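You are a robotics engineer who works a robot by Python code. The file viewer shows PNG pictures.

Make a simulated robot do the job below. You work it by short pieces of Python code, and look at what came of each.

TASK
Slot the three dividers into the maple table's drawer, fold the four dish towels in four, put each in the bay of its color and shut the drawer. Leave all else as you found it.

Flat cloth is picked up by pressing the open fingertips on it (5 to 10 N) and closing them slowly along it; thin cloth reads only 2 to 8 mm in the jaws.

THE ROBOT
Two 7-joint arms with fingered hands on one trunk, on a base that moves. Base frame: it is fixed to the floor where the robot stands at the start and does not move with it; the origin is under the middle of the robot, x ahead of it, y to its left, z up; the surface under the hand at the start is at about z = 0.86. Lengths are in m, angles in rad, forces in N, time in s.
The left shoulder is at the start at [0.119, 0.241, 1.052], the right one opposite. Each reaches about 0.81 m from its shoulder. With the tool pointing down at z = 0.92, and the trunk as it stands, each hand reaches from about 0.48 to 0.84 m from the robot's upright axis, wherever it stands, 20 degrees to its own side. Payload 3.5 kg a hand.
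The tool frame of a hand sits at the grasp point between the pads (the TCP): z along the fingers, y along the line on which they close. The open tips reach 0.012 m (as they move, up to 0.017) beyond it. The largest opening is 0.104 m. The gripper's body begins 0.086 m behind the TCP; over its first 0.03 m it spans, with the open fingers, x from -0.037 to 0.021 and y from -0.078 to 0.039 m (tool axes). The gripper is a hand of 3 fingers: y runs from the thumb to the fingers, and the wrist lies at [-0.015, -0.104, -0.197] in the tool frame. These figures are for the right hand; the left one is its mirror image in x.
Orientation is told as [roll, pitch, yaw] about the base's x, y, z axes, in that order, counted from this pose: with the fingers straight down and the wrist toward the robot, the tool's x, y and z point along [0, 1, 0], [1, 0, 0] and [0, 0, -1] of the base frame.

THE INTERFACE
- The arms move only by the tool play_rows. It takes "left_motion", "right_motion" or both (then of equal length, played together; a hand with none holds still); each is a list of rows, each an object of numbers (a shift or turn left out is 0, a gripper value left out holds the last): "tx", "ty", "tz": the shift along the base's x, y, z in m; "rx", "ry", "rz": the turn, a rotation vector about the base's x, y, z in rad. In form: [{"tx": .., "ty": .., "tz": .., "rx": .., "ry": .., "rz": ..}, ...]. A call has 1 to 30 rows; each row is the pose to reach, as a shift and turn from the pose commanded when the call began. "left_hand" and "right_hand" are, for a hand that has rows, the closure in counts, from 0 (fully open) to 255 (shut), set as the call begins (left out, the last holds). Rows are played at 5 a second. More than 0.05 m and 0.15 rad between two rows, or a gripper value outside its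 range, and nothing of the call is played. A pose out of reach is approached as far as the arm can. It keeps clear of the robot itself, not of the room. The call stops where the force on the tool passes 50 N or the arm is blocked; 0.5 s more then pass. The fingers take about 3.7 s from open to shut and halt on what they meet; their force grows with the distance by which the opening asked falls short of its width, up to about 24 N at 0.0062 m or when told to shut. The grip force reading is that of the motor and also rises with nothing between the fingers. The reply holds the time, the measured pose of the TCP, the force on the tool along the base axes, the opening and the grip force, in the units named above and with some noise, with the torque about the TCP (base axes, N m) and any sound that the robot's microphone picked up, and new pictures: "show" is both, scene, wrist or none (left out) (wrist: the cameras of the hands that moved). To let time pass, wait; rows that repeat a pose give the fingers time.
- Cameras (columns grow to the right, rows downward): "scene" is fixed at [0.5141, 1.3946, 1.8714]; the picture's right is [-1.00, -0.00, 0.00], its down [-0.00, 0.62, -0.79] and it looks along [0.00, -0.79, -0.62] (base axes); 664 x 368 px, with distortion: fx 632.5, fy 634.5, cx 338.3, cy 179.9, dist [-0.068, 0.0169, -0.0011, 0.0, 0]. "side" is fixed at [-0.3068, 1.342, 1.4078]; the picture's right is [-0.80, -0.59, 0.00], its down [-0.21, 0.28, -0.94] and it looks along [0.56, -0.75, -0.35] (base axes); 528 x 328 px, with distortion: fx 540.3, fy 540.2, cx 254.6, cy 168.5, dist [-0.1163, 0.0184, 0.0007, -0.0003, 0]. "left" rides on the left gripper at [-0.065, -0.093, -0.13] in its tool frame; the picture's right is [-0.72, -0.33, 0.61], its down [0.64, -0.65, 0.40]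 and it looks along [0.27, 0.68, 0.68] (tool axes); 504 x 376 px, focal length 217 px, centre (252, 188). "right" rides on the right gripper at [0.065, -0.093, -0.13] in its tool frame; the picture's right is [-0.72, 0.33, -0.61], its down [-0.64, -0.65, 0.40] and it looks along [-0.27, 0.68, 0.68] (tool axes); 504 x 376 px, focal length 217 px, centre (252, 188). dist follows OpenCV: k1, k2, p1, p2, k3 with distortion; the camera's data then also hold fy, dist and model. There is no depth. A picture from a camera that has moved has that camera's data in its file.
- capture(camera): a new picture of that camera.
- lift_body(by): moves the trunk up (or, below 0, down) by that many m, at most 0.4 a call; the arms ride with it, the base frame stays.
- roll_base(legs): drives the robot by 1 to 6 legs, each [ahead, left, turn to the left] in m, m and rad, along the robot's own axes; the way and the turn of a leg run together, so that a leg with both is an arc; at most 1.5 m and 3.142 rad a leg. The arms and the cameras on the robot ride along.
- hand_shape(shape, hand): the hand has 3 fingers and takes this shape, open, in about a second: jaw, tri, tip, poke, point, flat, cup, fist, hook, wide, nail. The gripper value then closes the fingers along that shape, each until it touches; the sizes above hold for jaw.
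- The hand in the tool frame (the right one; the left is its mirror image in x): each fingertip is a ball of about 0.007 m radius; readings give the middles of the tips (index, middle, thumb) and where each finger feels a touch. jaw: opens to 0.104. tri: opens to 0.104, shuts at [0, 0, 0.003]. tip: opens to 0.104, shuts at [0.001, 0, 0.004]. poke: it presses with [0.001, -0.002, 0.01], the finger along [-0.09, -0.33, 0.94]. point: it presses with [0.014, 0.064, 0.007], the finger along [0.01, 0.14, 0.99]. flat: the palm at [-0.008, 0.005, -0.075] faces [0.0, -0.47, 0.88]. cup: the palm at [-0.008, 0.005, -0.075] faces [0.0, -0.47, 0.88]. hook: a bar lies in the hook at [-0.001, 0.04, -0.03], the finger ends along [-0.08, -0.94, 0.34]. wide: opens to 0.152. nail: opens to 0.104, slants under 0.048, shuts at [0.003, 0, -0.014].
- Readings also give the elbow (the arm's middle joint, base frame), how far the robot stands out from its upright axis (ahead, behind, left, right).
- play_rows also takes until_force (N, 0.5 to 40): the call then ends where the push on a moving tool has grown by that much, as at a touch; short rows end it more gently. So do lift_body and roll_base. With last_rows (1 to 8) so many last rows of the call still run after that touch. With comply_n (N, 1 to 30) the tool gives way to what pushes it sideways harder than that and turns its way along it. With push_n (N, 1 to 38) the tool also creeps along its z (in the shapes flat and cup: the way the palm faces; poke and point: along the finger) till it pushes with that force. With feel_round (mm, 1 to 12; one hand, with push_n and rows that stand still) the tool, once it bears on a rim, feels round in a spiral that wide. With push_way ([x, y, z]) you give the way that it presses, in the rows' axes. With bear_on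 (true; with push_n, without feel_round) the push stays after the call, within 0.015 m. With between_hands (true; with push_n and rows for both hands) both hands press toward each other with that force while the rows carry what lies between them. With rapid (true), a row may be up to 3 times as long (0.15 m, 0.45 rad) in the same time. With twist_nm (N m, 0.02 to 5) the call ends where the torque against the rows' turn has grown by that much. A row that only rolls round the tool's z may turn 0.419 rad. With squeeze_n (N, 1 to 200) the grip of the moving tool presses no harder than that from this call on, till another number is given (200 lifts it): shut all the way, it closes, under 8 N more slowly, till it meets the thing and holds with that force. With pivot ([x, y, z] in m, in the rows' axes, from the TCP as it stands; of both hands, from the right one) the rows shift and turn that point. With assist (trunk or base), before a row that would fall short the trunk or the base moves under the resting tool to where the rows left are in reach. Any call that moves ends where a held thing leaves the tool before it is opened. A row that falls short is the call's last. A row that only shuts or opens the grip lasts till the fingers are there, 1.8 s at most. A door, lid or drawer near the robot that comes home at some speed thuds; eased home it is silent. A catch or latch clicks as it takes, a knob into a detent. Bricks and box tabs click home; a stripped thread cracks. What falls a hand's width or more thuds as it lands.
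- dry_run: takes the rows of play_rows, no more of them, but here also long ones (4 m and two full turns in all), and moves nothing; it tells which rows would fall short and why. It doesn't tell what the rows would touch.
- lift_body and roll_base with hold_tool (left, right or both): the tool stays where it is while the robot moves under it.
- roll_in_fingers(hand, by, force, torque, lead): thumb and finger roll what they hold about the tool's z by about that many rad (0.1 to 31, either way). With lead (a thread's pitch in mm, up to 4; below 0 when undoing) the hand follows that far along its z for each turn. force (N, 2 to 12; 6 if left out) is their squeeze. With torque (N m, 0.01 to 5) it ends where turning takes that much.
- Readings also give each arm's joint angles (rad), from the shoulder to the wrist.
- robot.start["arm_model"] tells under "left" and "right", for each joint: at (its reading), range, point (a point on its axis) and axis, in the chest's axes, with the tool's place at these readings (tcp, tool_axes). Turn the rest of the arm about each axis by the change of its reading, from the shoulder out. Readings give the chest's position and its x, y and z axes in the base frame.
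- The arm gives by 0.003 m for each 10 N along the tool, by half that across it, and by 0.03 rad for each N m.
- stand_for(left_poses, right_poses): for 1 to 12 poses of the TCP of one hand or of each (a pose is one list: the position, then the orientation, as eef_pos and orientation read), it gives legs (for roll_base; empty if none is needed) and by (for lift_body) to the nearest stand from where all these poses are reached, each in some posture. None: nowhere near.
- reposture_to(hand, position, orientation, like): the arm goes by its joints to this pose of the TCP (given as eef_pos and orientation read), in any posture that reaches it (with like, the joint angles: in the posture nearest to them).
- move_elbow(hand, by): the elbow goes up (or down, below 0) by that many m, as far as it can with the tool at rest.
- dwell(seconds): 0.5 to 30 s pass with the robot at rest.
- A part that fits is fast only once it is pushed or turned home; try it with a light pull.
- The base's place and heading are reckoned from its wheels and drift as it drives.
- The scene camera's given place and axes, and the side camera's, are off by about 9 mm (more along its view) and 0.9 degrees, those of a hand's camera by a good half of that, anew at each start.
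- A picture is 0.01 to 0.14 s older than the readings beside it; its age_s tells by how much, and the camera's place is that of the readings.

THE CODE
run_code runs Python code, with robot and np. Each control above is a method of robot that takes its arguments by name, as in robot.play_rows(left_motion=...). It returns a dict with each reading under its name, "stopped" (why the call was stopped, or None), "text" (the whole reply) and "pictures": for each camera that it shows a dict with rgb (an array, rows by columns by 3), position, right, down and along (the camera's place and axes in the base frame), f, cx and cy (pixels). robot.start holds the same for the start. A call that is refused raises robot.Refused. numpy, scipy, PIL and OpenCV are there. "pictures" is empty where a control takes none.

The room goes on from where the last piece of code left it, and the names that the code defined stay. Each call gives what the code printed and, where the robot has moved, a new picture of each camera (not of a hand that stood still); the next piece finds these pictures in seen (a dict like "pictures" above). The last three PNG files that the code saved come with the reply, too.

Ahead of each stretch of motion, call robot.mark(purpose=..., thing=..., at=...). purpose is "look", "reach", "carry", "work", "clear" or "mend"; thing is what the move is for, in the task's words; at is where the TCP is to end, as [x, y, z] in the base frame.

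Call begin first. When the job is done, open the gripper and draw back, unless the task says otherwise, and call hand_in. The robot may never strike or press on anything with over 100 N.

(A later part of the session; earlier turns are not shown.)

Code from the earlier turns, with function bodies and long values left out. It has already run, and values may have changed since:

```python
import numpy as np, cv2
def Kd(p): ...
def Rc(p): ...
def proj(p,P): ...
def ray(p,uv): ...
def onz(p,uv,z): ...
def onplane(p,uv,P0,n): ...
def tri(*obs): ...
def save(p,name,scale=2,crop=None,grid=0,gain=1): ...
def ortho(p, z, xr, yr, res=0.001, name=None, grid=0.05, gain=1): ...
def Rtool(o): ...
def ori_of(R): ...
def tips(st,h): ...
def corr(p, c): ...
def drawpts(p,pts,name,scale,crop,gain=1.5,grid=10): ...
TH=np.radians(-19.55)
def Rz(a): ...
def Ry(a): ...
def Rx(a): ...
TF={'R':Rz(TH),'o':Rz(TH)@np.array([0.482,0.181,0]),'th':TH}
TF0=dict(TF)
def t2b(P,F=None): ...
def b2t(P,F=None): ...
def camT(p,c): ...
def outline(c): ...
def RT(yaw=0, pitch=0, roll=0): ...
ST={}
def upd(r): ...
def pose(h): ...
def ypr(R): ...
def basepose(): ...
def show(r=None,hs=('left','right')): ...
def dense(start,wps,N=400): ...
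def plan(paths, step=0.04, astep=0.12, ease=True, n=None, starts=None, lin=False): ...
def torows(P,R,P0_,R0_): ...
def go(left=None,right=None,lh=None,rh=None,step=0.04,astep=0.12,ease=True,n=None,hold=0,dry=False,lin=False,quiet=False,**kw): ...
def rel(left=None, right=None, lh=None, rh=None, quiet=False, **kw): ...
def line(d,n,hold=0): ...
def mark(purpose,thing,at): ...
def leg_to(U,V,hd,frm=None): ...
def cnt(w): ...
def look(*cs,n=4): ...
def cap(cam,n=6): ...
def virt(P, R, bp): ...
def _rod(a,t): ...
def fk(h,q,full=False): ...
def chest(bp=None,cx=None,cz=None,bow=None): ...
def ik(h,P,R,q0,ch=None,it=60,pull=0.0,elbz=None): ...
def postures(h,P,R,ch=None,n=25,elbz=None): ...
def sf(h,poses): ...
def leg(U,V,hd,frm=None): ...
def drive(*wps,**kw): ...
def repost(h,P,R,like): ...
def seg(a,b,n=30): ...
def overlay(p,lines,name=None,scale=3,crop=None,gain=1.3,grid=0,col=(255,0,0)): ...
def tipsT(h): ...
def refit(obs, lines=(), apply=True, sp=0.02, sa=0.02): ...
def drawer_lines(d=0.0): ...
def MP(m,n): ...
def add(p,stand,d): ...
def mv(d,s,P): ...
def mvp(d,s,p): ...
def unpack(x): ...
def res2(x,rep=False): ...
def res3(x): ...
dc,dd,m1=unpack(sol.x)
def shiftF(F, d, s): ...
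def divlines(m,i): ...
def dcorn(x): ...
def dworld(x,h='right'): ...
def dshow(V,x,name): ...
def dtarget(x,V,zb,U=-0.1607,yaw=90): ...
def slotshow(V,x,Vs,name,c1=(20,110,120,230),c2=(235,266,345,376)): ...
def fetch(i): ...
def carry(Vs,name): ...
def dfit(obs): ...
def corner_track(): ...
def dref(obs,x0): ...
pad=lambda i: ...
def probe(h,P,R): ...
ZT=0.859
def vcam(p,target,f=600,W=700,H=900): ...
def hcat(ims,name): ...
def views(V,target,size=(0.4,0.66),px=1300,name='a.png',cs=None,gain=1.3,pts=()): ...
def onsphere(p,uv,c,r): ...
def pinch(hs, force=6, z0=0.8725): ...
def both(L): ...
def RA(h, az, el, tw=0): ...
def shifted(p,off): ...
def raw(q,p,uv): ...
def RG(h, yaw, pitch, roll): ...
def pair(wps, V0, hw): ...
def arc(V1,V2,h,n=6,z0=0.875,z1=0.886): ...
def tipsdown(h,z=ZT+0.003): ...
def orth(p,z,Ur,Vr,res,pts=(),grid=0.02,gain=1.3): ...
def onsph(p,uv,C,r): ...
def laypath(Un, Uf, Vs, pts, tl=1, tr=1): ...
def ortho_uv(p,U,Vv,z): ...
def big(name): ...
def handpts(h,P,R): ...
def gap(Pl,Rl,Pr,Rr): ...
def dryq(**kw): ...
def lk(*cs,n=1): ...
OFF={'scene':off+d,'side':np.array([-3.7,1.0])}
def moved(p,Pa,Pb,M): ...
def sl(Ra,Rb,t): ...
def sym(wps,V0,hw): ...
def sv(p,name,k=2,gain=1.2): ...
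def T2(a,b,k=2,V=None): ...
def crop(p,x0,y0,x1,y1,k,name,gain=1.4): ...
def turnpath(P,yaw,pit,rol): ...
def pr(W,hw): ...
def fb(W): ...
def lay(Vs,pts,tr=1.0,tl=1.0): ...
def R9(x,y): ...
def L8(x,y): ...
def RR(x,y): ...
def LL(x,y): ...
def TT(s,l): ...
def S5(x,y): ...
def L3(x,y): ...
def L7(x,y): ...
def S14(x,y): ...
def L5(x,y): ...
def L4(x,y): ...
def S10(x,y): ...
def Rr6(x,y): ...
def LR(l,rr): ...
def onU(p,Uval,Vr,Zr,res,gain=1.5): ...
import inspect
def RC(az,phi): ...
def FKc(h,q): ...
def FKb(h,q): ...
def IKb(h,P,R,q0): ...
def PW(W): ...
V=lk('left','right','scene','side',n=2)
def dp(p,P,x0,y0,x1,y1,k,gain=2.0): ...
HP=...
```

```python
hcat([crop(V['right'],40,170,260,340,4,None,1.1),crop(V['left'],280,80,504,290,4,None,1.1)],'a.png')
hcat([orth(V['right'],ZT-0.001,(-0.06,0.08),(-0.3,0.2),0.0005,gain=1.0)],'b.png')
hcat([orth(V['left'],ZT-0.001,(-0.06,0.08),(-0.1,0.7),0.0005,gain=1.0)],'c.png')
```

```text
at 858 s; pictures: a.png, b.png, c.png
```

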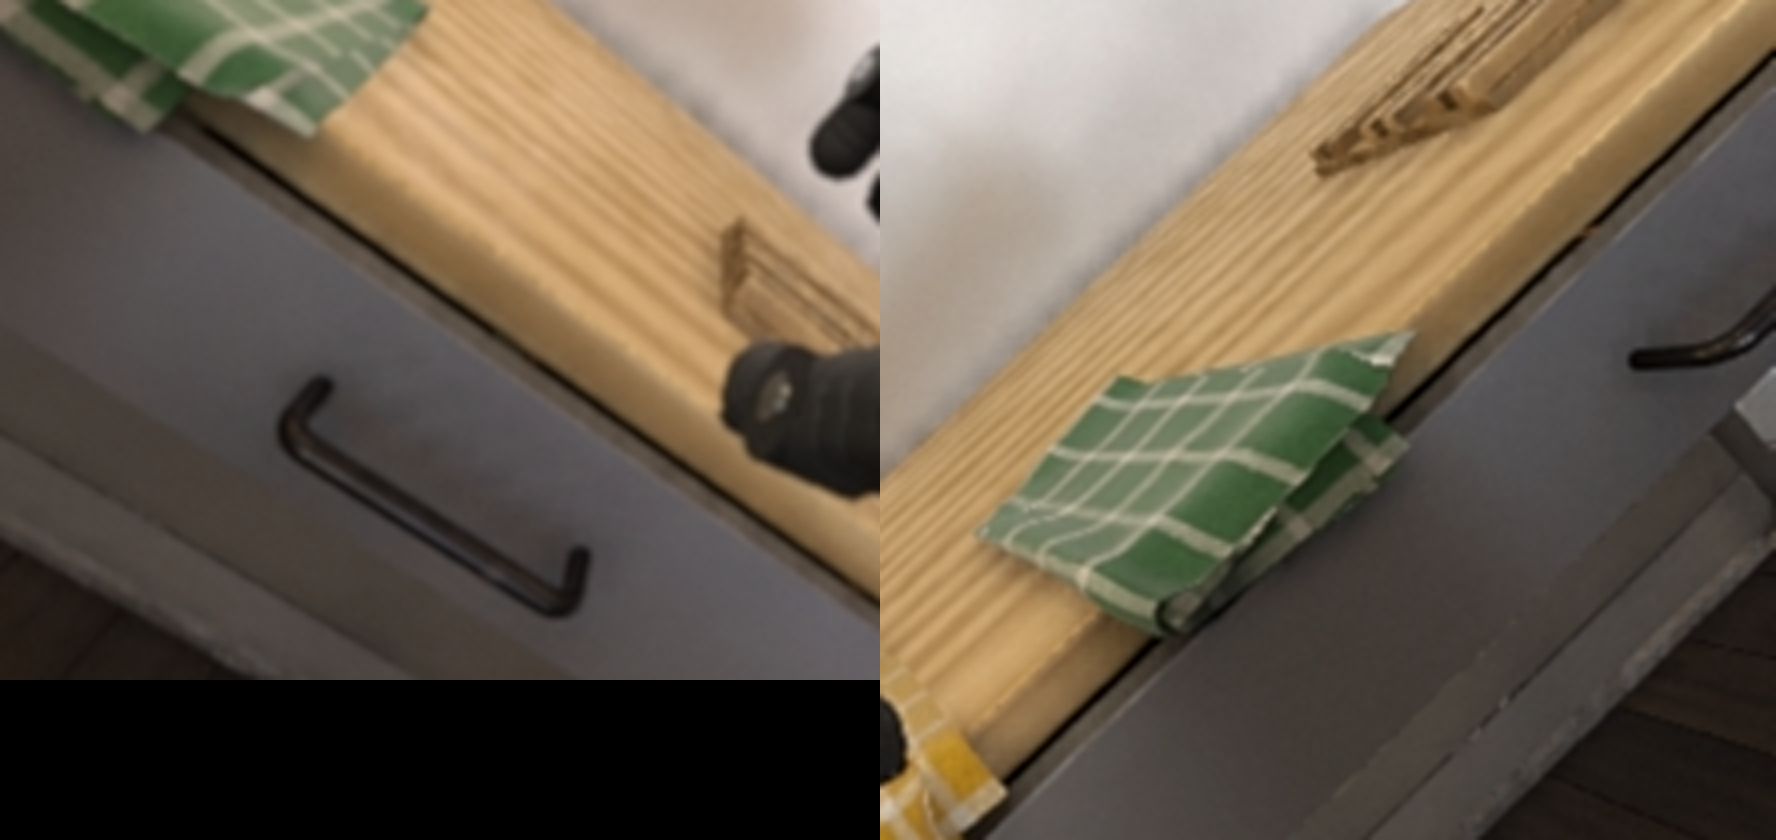

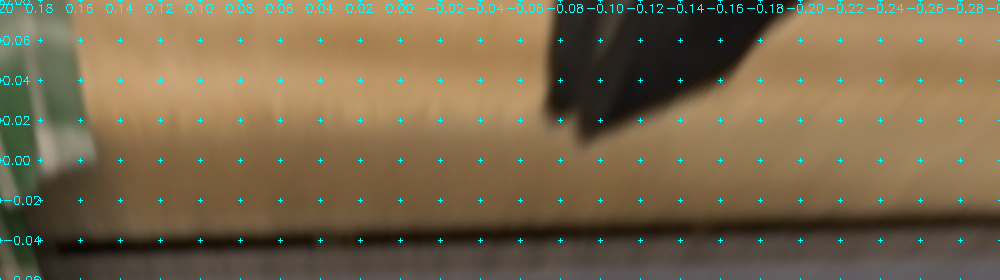

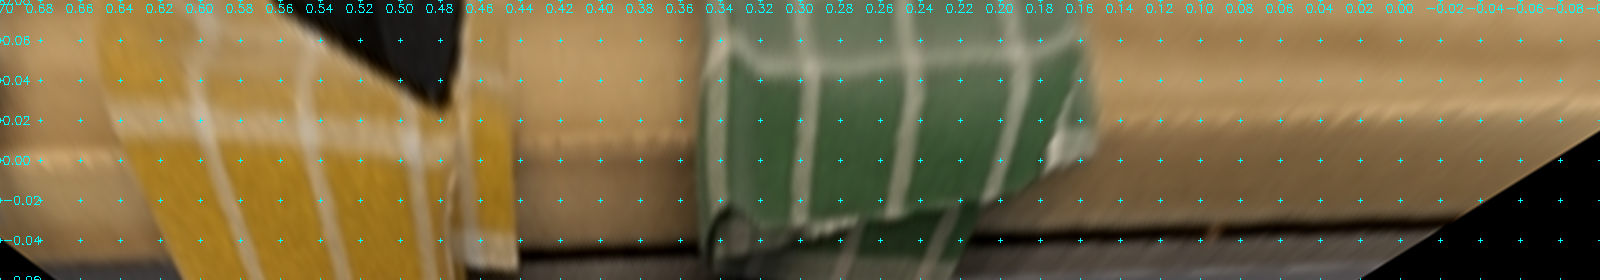

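```python
def fixTF(u,v,a):
    o=t2b(np.array([u,v,0.]));TF['th']=TF['th']+a;TF['R']=Rz(TF['th']);TF['o']=np.array([o[0],o[1],0.])
fixTF(0.019,0.012,0.034)
show()
V=lk('left','right',n=2)
print(tri((V['right'],(120.1,265.5)),(V['left'],(468.9,169.5))))
for uv in [(120.1,265.5),(184.5,307.9),(110.5,280),(181,324)]: print(onz(V['right'],uv,0.775))
Rh=RT(0,52)
bar=np.array([-0.054,0.0,0.775]);Th=bar+np.array([0.003,0,-0.0025])
pre=Th-0.05*Rh[:,2]
print(pre,dryq(right=[(pre+np.array([-0.04,0,0.05]),RT(0,50)),(pre,Rh),(Th,Rh),(Th+np.array([-0.325,0,0]),Rh)]))
```

```text
t=857.7 stopped=None base [-0.82   0.213 -1.729] chest z 1.0554
  left [-0.2387  0.4274  1.0199] [-17.7  42.   -0.1] F [ 0.2 -0.2 -0.3] w 0.0483 gf 0.0 elb [-0.59  0.73  1.04] q [1.65, 1.34, -1.16, 2.37, 0.56, -0.84, 1.14]
  right [-0.2467  0.0178  0.9997] [ 2.7 45.  -0.1] F [-2.3  0.3 -3.8] w 0.0363 gf 0.0 elb [-0.53 -0.28  1.08] q [2.03, 1.0, -1.69, 2.45, 0.21, -1.36, 1.6]
(array([-0.015 ,  0.0701,  0.7751]), [0.2, 0.2])
[-0.0143  0.0701  0.775 ]
[-0.0151 -0.0698  0.775 ]
[-0.056   0.0668  0.775 ]
[-0.0554 -0.0692  0.775 ]
[-0.0904  0.      0.8033] every row is in reach
at 858 s; pictures: scene, side
```

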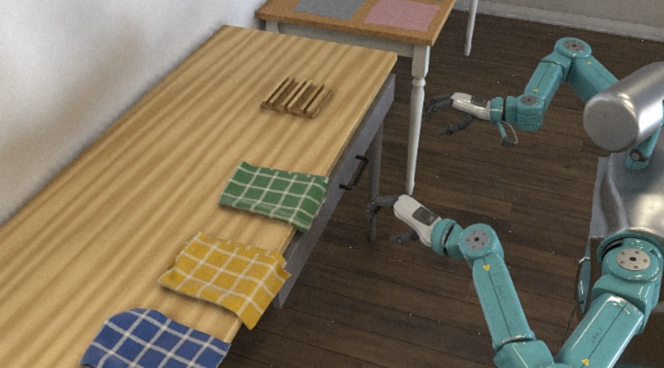

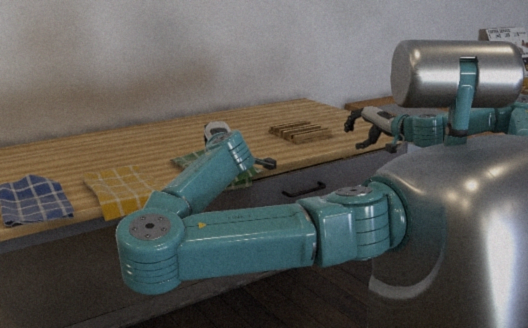

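```python
mark('reach','drawer',tuple(Th))
r=go(right=[(pre+np.array([-0.045,0,0.05]),RT(0,50)),(pre,Rh)])
V=lk('right','left',n=2)
HP=[(-0.054,0.06,0.775),(-0.054,-0.06,0.775),(-0.054,0,0.775),(-0.015,0.07,0.775),(-0.015,-0.07,0.775)]
hcat([dp(V['right'],HP,60,120,340,340,4),dp(V['left'],HP,304,100,504,320,4)],'a.png')
```

```text
t=859.8 stopped=None base [-0.82   0.213 -1.729] chest z 1.0553
  right [-0.0912 -0.0002  0.8034] [ 0.3 52.1 -0.2] F [-2.1  0.4 -4.1] w 0.0363 gf 0.0 elb [-0.47 -0.2   0.97] q [1.56, 0.66, -1.84, 1.57, -0.53, -1.02, 2.08]
  | right joints allow a turn about the tool's z of: [3.316, -1.047]
at 860 s; pictures: scene, right, side, a.png
```

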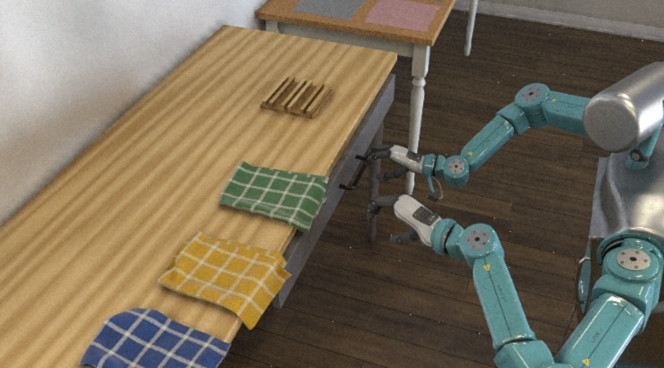

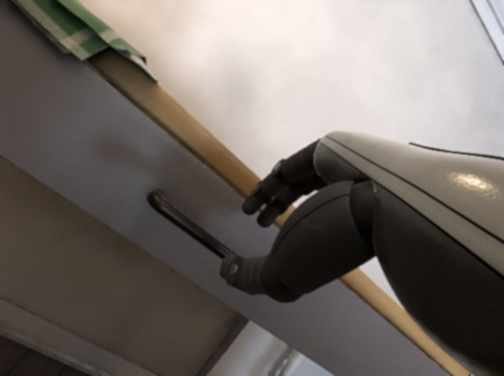

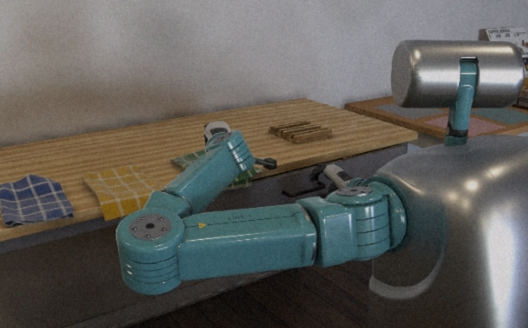

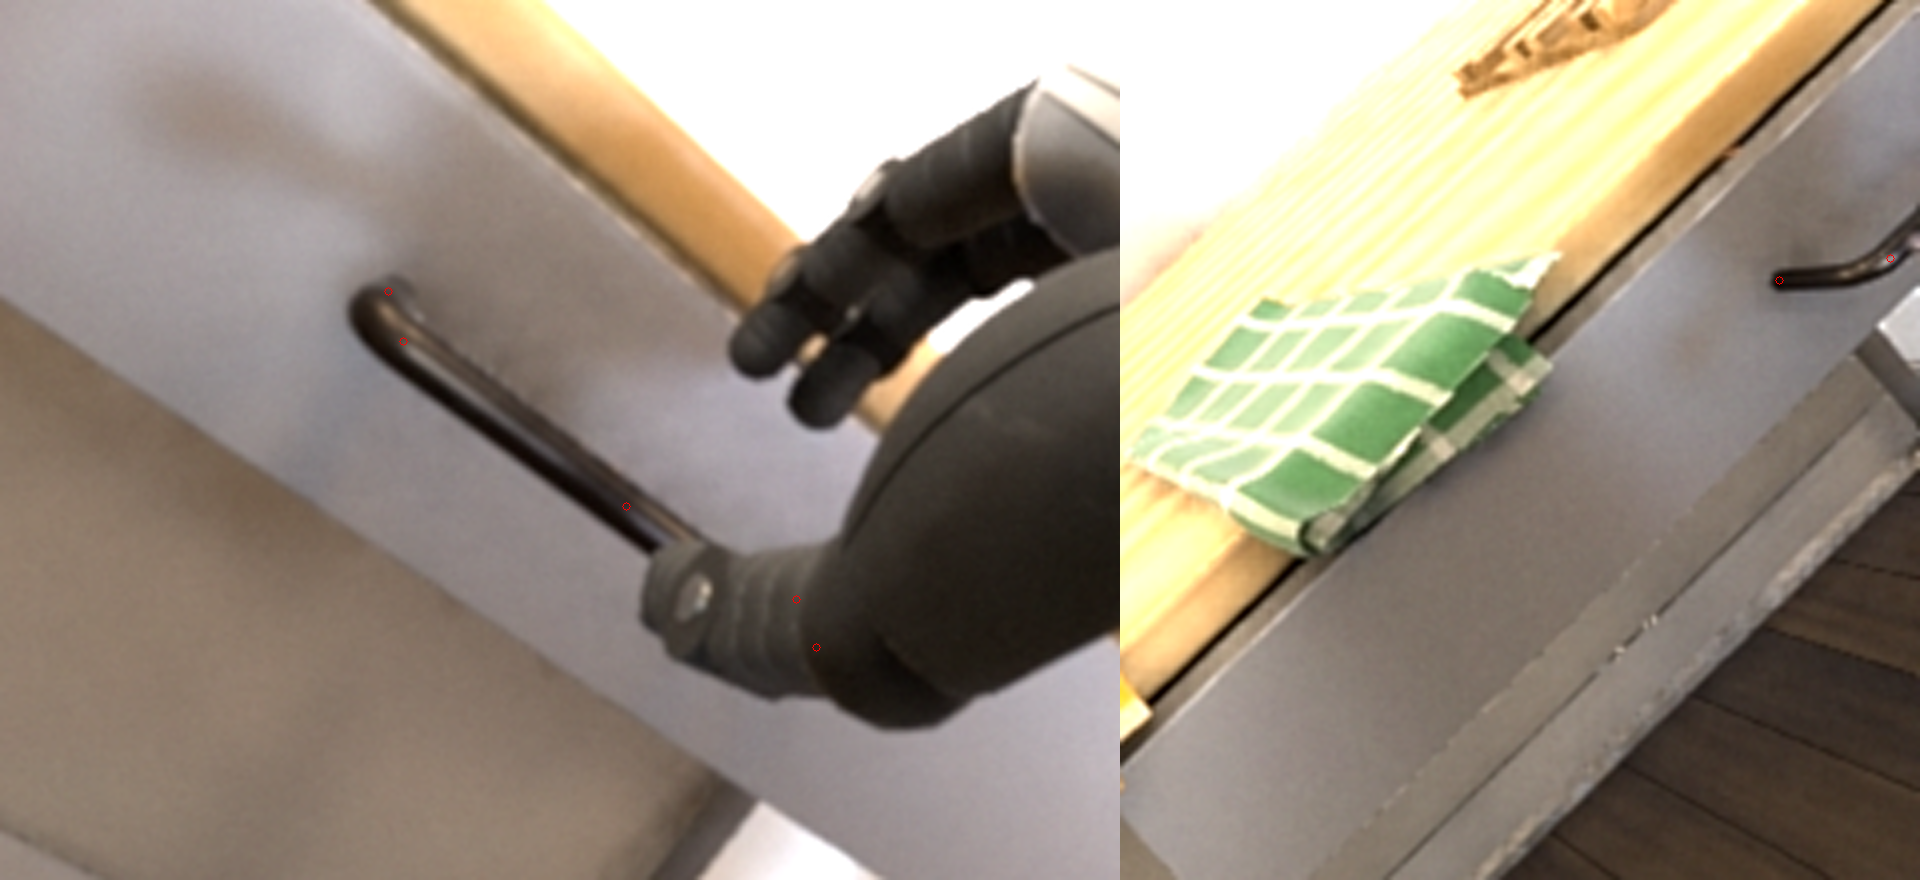

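```python
r=go(right=[(Th,Rh)],step=0.02)
r=go(right=[(Th,Rh)],rh=255,n=1,hold=6)
print(ST['right_fingertips'])
mark('work','drawer',(Th[0]-0.326,0,Th[2]))
r=go(right=[(Th+np.array([-0.04,0,0]),Rh)],step=0.012,comply_n=8)
V=lk('left','right',n=2)
hcat([crop(V['right'],0,0,300,300,3,None,1.6),crop(V['left'],204,80,504,376,3,None,1.6)],'a.png')
```

```text
t=861.2 stopped=None base [-0.82   0.213 -1.729] chest z 1.0553
  right [-0.0507  0.0005  0.7725] [-0.3 51.9  0.2] F [-1.5  1.2 -3.8] w 0.0363 gf 0.1 elb [-0.46 -0.17  0.95] q [1.49, 0.53, -1.81, 1.28, -0.6, -0.9, 2.19]
  | right joints allow a turn about the tool's z of: [2.793, -1.396]
t=863.0 stopped=None base [-0.82   0.213 -1.729] chest z 1.0553
  right [-0.0513 -0.0007  0.7721] [-0.2 51.9  0.1] F [-1.5 -0.2 -3.6] w 0.0088 gf 13.0 elb [-0.46 -0.17  0.95] q [1.49, 0.53, -1.81, 1.28, -0.61, -0.9, 2.19]
  | right_touch: [-, [-0.0108, 0.0092, 0.0023], [0.0001, -0.0029, 0.0014]]
  | right joints allow a turn about the tool's z of: [2.967, -1.396]
[[0.0054, 0.015, 0.004], [-0.0107, 0.0154, 0.0038], [0.0007, -0.0091, 0.0029]]
t=864.4 stopped=None base [-0.82   0.213 -1.729] chest z 1.0551
  right [-0.09   -0.0004  0.7673] [-0.2 51.6  0.1] F [ 1.6 -0.4 -7.5] w 0.0084 gf 23.6 elb [-0.48 -0.2   0.94] q [1.46, 0.63, -1.8, 1.48, -0.61, -1.0, 2.12]
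  | right_touch: [[0.0049, 0.009, -0.0038], [-0.0111, 0.0071, -0.0024], [0.0, -0.0009, -0.0045]]
  | right joints allow a turn about the tool's z of: [3.316, -1.745]
at 865 s; pictures: scene, right, side, a.png
```

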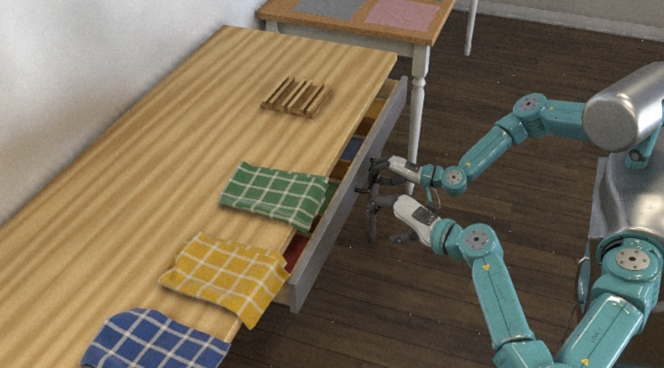

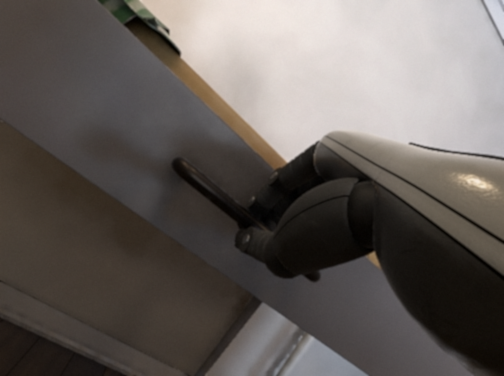

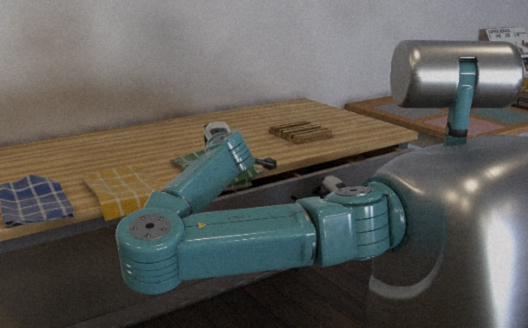

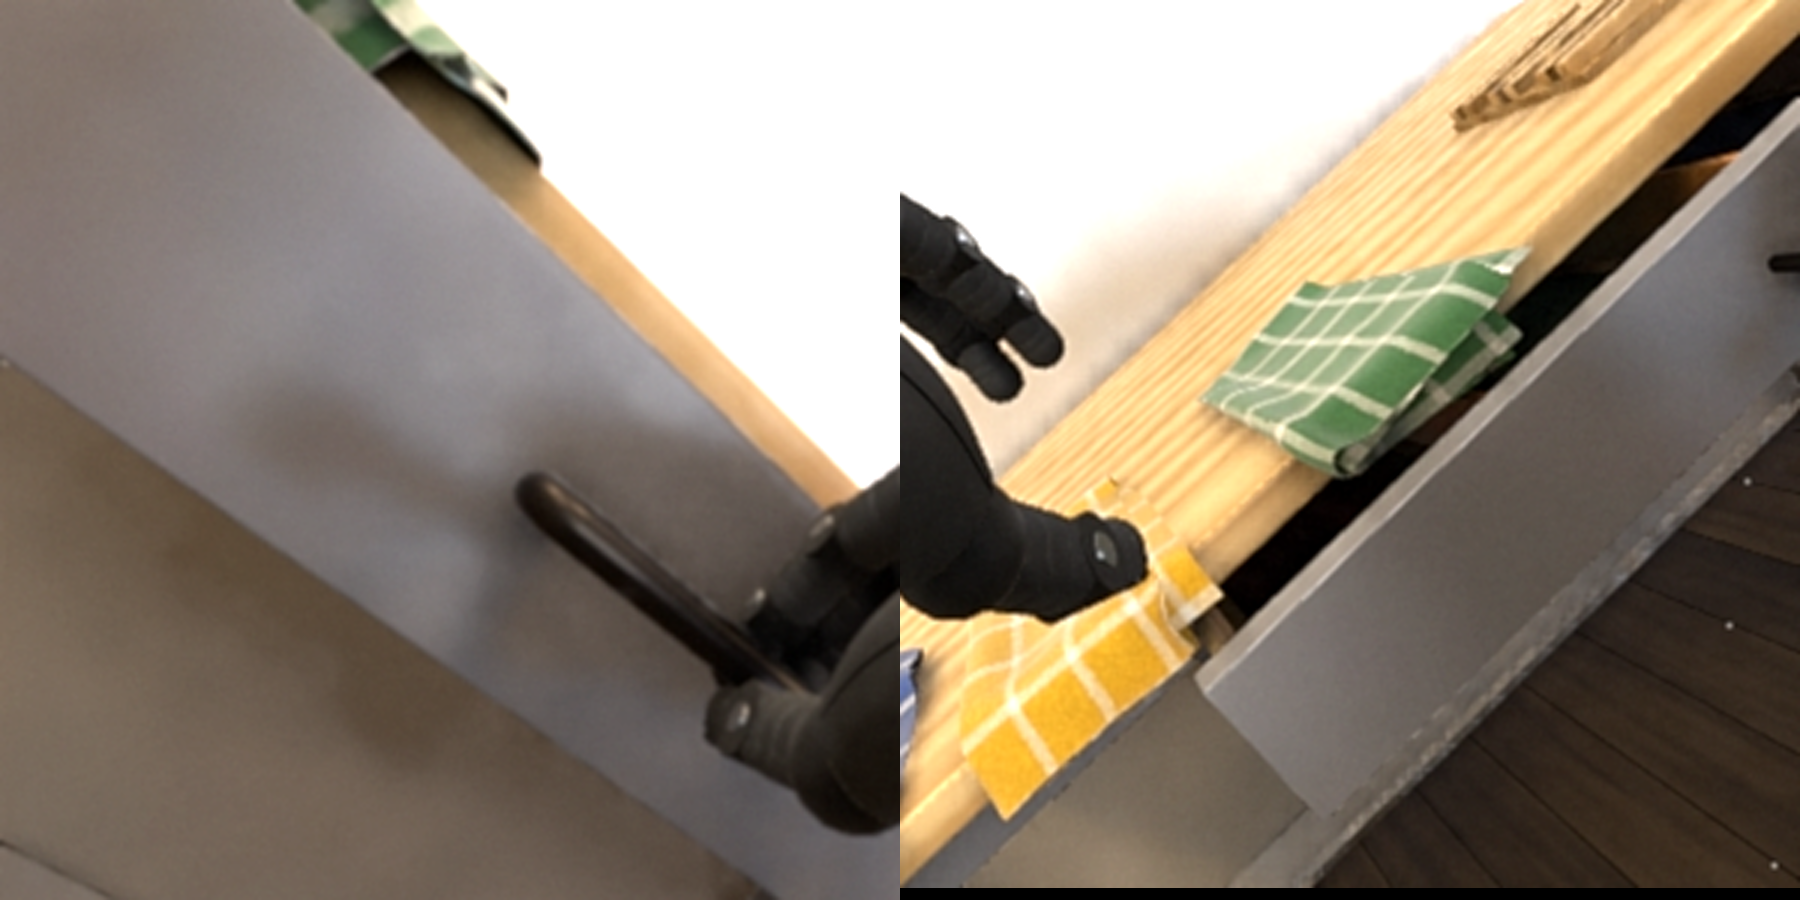

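```python
Pr,Rr=pose('right')
r=go(right=[((-0.355,0.0,0.7685),Rh)],step=0.03)
r=go(right=[((-0.385,0.0,0.7685),Rh)],step=0.005,until_force=6,ease=False)
print(ST['right_fingertips'])
V=lk('left','right','scene',n=2)
```

```text
t=867.2 stopped=None base [-0.82   0.213 -1.729] chest z 1.0552
  right [-0.3538 -0.0012  0.7687] [ 0.1 52.3  0. ] F [  1.8  -2.1 -15.7] w 0.0073 gf 24.1 elb [-0.57 -0.27  0.92] q [1.2, 0.96, -2.03, 2.35, -1.0, -1.63, 1.9]
  | right_touch: [[0.0071, 0.0076, -0.003], [-0.01, 0.0065, -0.0016], [0.0011, -0.0031, -0.0042]]
  | right joints allow a turn about the tool's z of: [2.094, -4.887]
t=868.9 stopped=stopped in row 6 (right hand): the force on the tool changed by as much as was asked; the commanded pose now lies on the row's line, as far along as the tool got base [-0.82   0.213 -1.729] chest z 1.0553
  right [-0.3694 -0.0012  0.7675] [-0.6 52.2  0.2] F [ 0.5 -1.8 -7.7] w 0.0073 gf 24.0 elb [-0.58 -0.27  0.92] q [1.15, 0.97, -2.03, 2.37, -1.04, -1.66, 1.89]
  | right_touch: [[0.0071, 0.0082, -0.0038], [-0.0108, 0.0053, -0.0024], [0.0011, -0.002, -0.0049]]
  | right joints allow a turn about the tool's z of: [2.094, -4.887]
  | stopped in row 6 (right hand): the force on the tool changed by as much as was asked; the commanded pose now lies on the row's line, as far along as the tool got
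[[0.0068, 0.0077, 0.0019], [-0.0098, 0.0092, 0.0021], [0.0, -0.0041, 0.0015]]
at 869 s; pictures: scene, right, side
```

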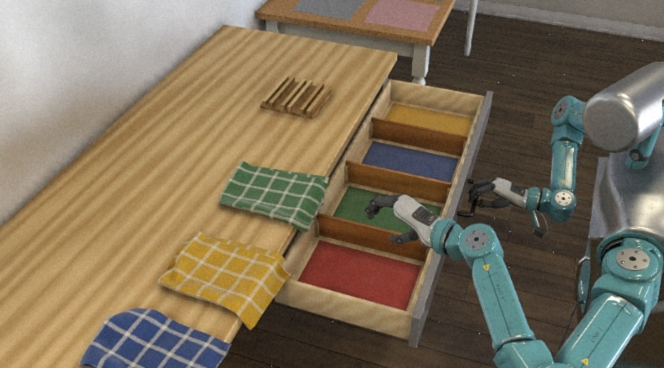

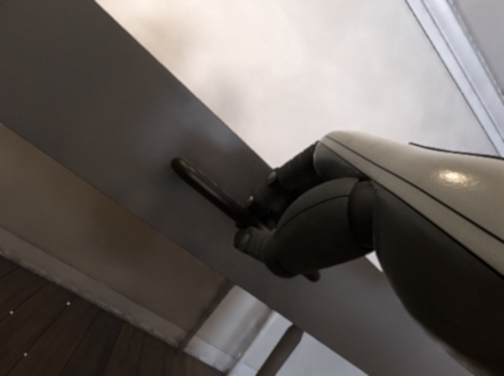

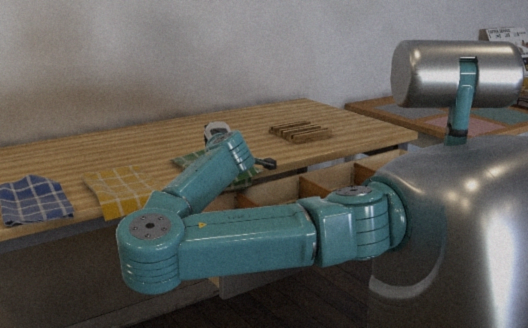

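```python
LP=[MP(m1,'lin %s %s'%(c,k)) for c in 'rgby' for k in ('bl','br','fl','fr')]
print(np.round(LP[:8],4))
hcat([dp(V['left'],LP+[(-0.3416,0.476,0.8255),(-0.3416,0,0.8255)],204,80,504,376,3,1.8),dp(V['scene'],LP+[(-0.3416,0.476,0.8255),(-0.3416,-0.476,0.8255)],260,60,520,356,3,1.4)],'a.png')
```

```text
[[-0.0271  0.437   0.7385]
 [-0.0271  0.2486  0.7385]
 [-0.2942  0.437   0.7385]
 [-0.2942  0.2486  0.7385]
 [-0.0271  0.2085  0.7385]
 [-0.0271  0.0201  0.7385]
 [-0.2942  0.2085  0.7385]
 [-0.2942  0.0201  0.7385]]
at 869 s; pictures: a.png
```

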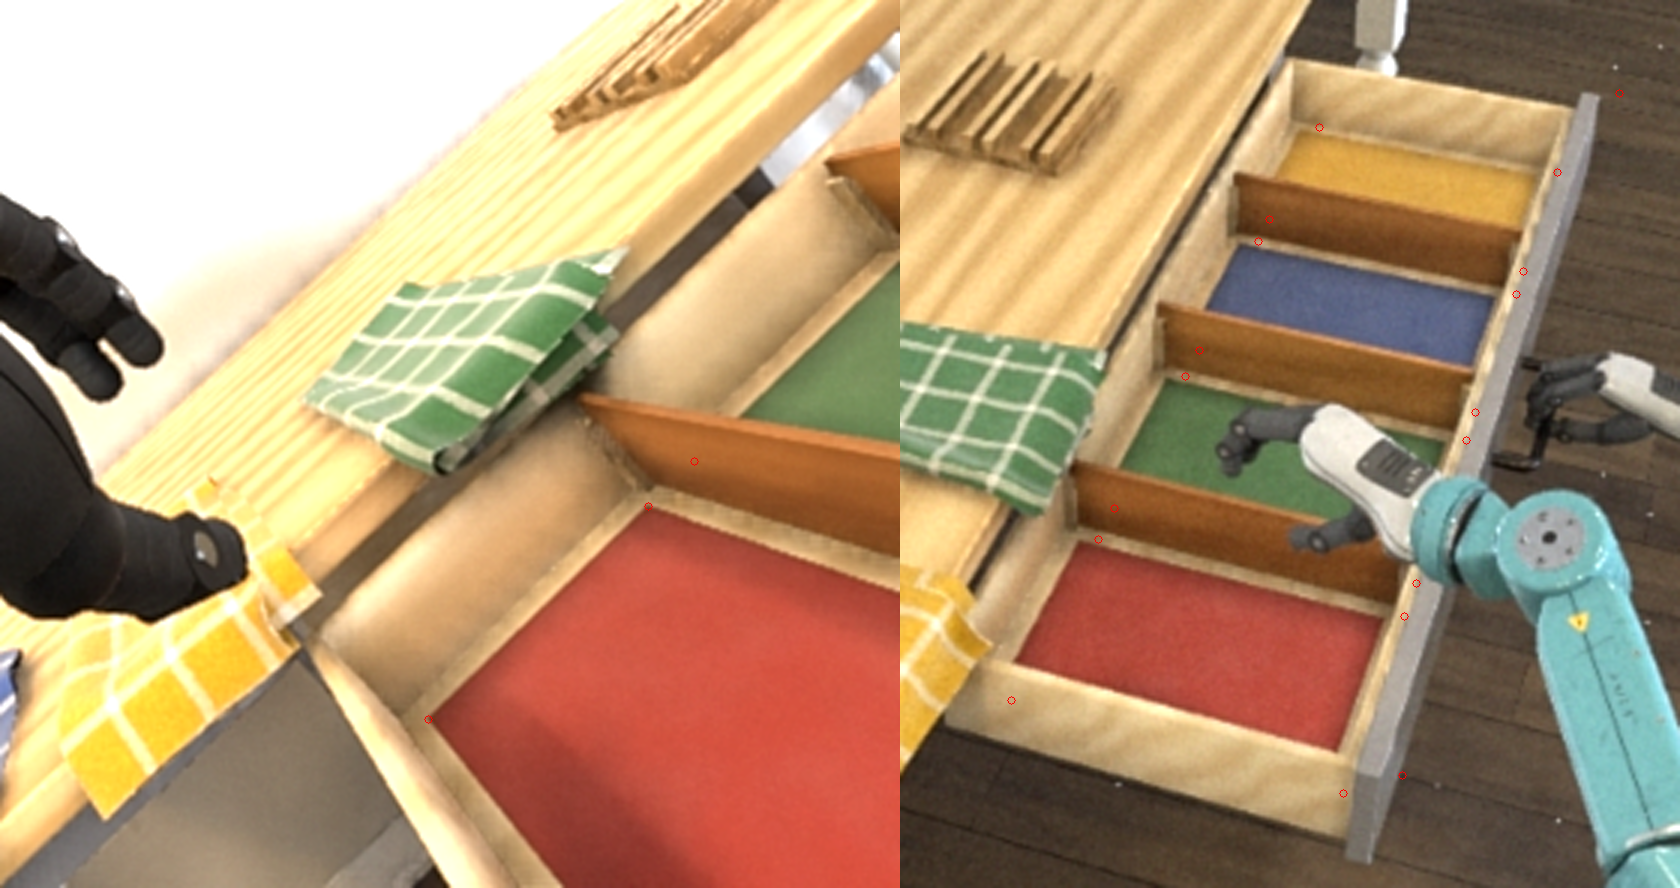

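```python
OFF['scene']=(0,0);OFF['side']=(0,0)
mark('clear','drawer',(-0.40,-0.12,0.96))
Pr,Rr=pose('right')
Rw=[(Pr-0.035*Rh[:,2],RT(4,53)),((-0.425,-0.03,0.82),RT(22,54)),((-0.41,-0.08,0.92),RT(25,48)),((-0.33,-0.10,0.99),RT(15,42))]
Pl,Rl=pose('left')
Lw=[(Pl,Rl),((-0.22,0.39,1.0),RT(-14,44)),((-0.17,0.32,0.95),RT(-6,50)),((-0.10,0.265,0.885),RT(0,55))]
print(dryq(right=Rw,left=Lw))
r=go(right=[(Pr,Rr)],rh=cnt(0.036),n=1,hold=4,quiet=True)
r=go(right=Rw,left=Lw,lh=cnt(0.06),step=0.035)
V=lk('left','right','scene',n=2)
hcat([crop(V['left'],150,0,504,376,2.6,None,1.6),crop(V['right'],0,0,300,376,2.6,None,1.6)],'a.png')
```

```text
right hand would fall short: row 3, 4, 5, 6, 7, 8, 9, 10, 11 (row 3: joint 4 at its end (1 is at the shoulder); short by 0.019 m and 0.105 rad; the last pose is in reach with the trunk moved by 0.05 m; with assist the robot looks 
t=873.0 stopped=None base [-0.82   0.213 -1.729] chest z 1.0554
  left [-0.2333  0.4146  1.0134] [-15.9  43.   -0.1] F [ 0.1 -0.4 -0.1] w 0.0582 gf 0.1 elb [-0.57  0.72  1.03] q [1.62, 1.27, -1.16, 2.38, 0.46, -0.92, 1.21]
  right [-0.405  -0.0017  0.7974] [ 6.3 53.2  0. ] F [-2.1  0.4 -4.1] w 0.0374 gf 0.1 elb [-0.61 -0.3   0.94] q [1.15, 1.13, -2.11, 2.51, -1.19, -1.55, 1.88]
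  | right hand out of reach, approached as far as the arm can: row 3 (row 3: joint 4 at its end (1 is at the shoulder); short by 0.019 m and 0.105 rad)
  | left joints allow a turn about the tool's z of: [0.524, -1.745]
  | right joints allow a turn about the tool's z of: [0.698, -0.524]
at 873 s; pictures: scene, right, left, side, a.png
```

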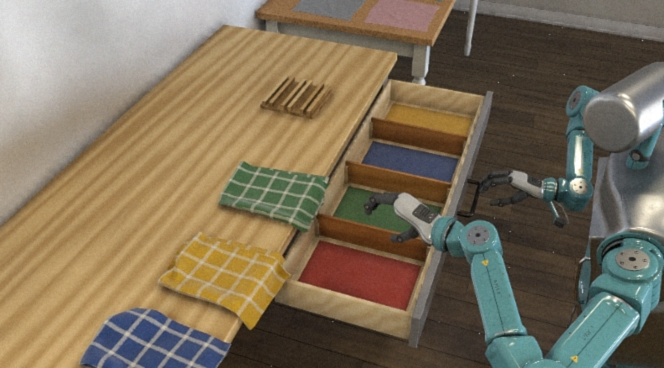

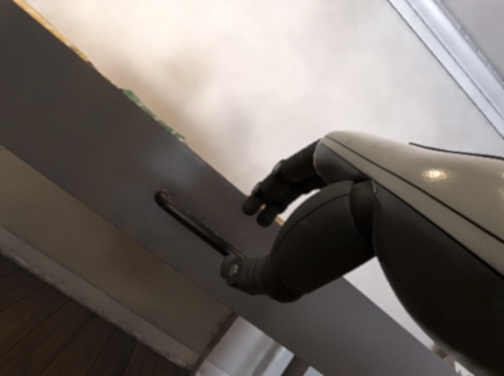

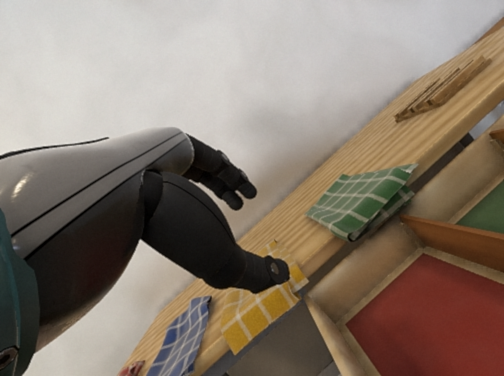

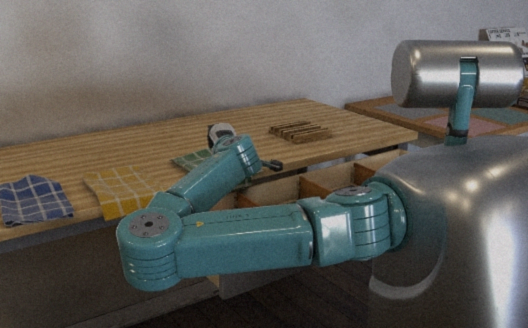

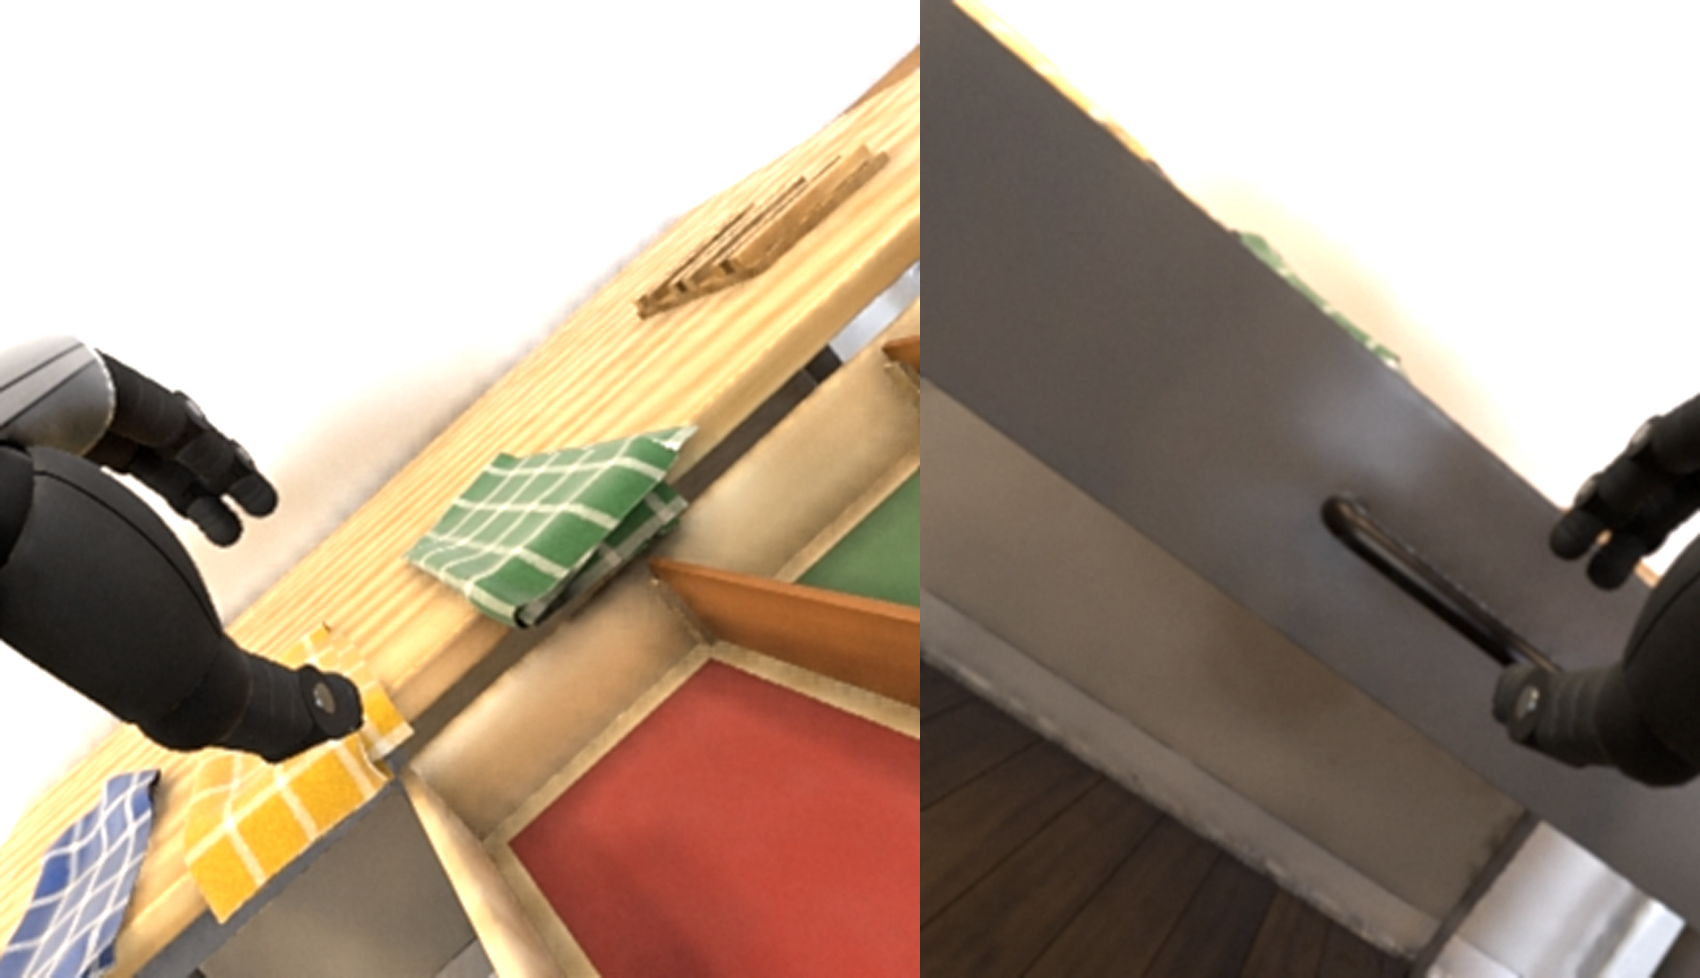

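```python
def gok(**kw):
    dk={k:v for k,v in kw.items() if k in ('left','right','step','astep','n')}
    t=dryq(**dk)
    if not t.startswith('every'): print('NOT RUN:',t);return None
    return go(**kw)
Rw=[((-0.405,-0.025,0.815),RT(30,52)),((-0.385,-0.05,0.90),RT(42,46)),((-0.28,-0.05,0.99),RT(25,45))]
Lw=[((-0.21,0.38,0.99),RT(-12,45)),((-0.17,0.32,0.95),RT(-6,50)),((-0.10,0.265,0.885),RT(0,55))]
r=gok(right=Rw,left=Lw,step=0.035)
V=lk('left','right','scene',n=2)
hcat([crop(V['left'],150,0,504,376,2.6,None,1.4),crop(V['right'],0,0,300,376,2.6,None,1.4)],'a.png')
```

```text
t=879.5 stopped=None base [-0.82   0.213 -1.729] chest z 1.0555
  left [-0.0993  0.2647  0.8842] [-0.2 55.   0.2] F [ 0.1 -0.9 -0.3] w 0.0584 gf 0.0 elb [-0.44  0.53  0.92] q [1.36, 0.41, -1.39, 1.67, -0.48, -1.24, 1.56]
  right [-0.2799 -0.0494  0.9894] [25.4 45.  -0.1] F [-1.7  0.9 -3.9] w 0.0376 gf 0.1 elb [-0.58 -0.14  0.8 ] q [0.68, 0.32, 0.33, 2.37, -2.21, 1.42, 3.0]
  | left joints allow a turn about the tool's z of: [1.92, -2.443]
  | right joints allow a turn about the tool's z of: [0.524, -5.061]
at 880 s; pictures: scene, right, left, side, a.png
```

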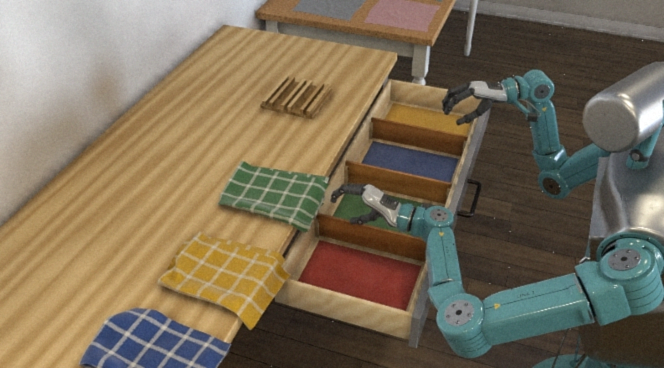

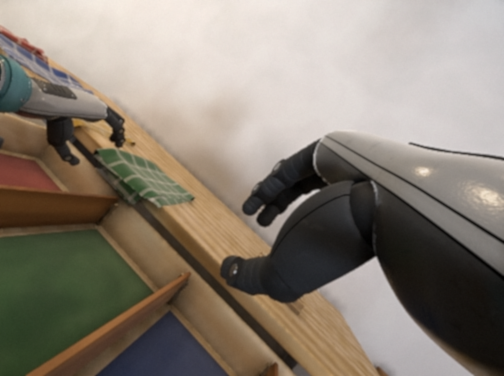

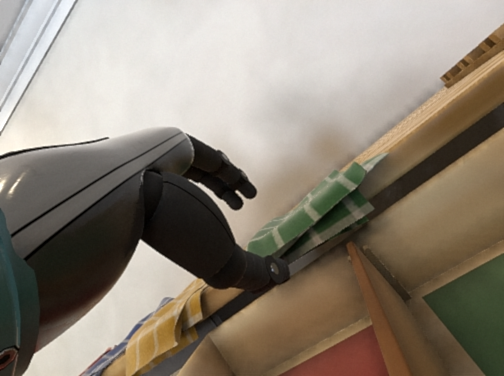

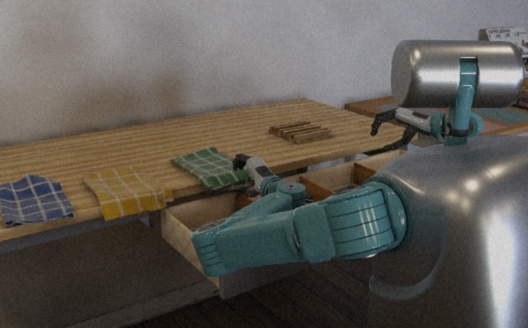

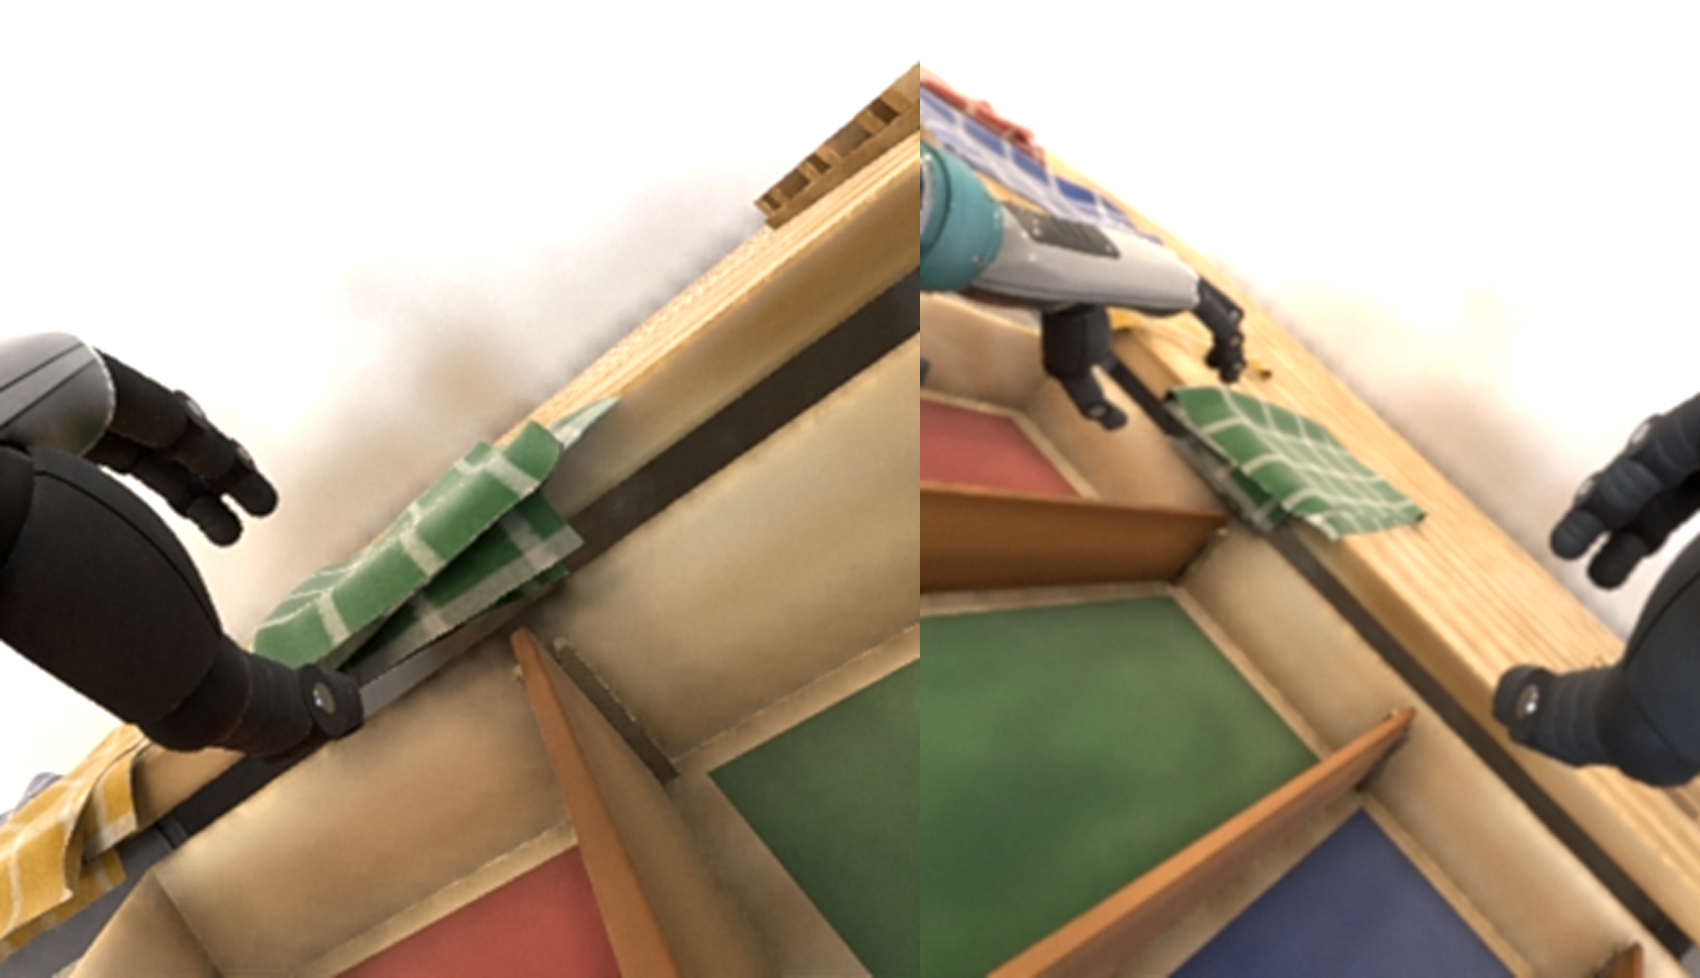

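```python
hcat([crop(V['left'],235,135,405,285,5.5,None,1.9),crop(V['right'],80,130,210,230,7.5,None,1.5)],'a.png')
print('3rd layer corner',tri((V['left'],(374,207.7)),(V['right'],(134.6,203.8))))
print('2nd layer corner',tri((V['left'],(388.5,154.6)),(V['right'],(160.4,207.7))))
print('top corner',tri((V['left'],(365.4,172.3)),(V['right'],(148,200))))
```

```text
3rd layer corner (array([-0.0121,  0.1865,  0.8242]), [0.7, 0.3])
2nd layer corner (array([-0.0034,  0.1406,  0.8553]), [0.4, 0.2])
top corner (array([-0.0147,  0.1686,  0.8544]), [2.7, 1.2])
at 880 s; pictures: a.png
```

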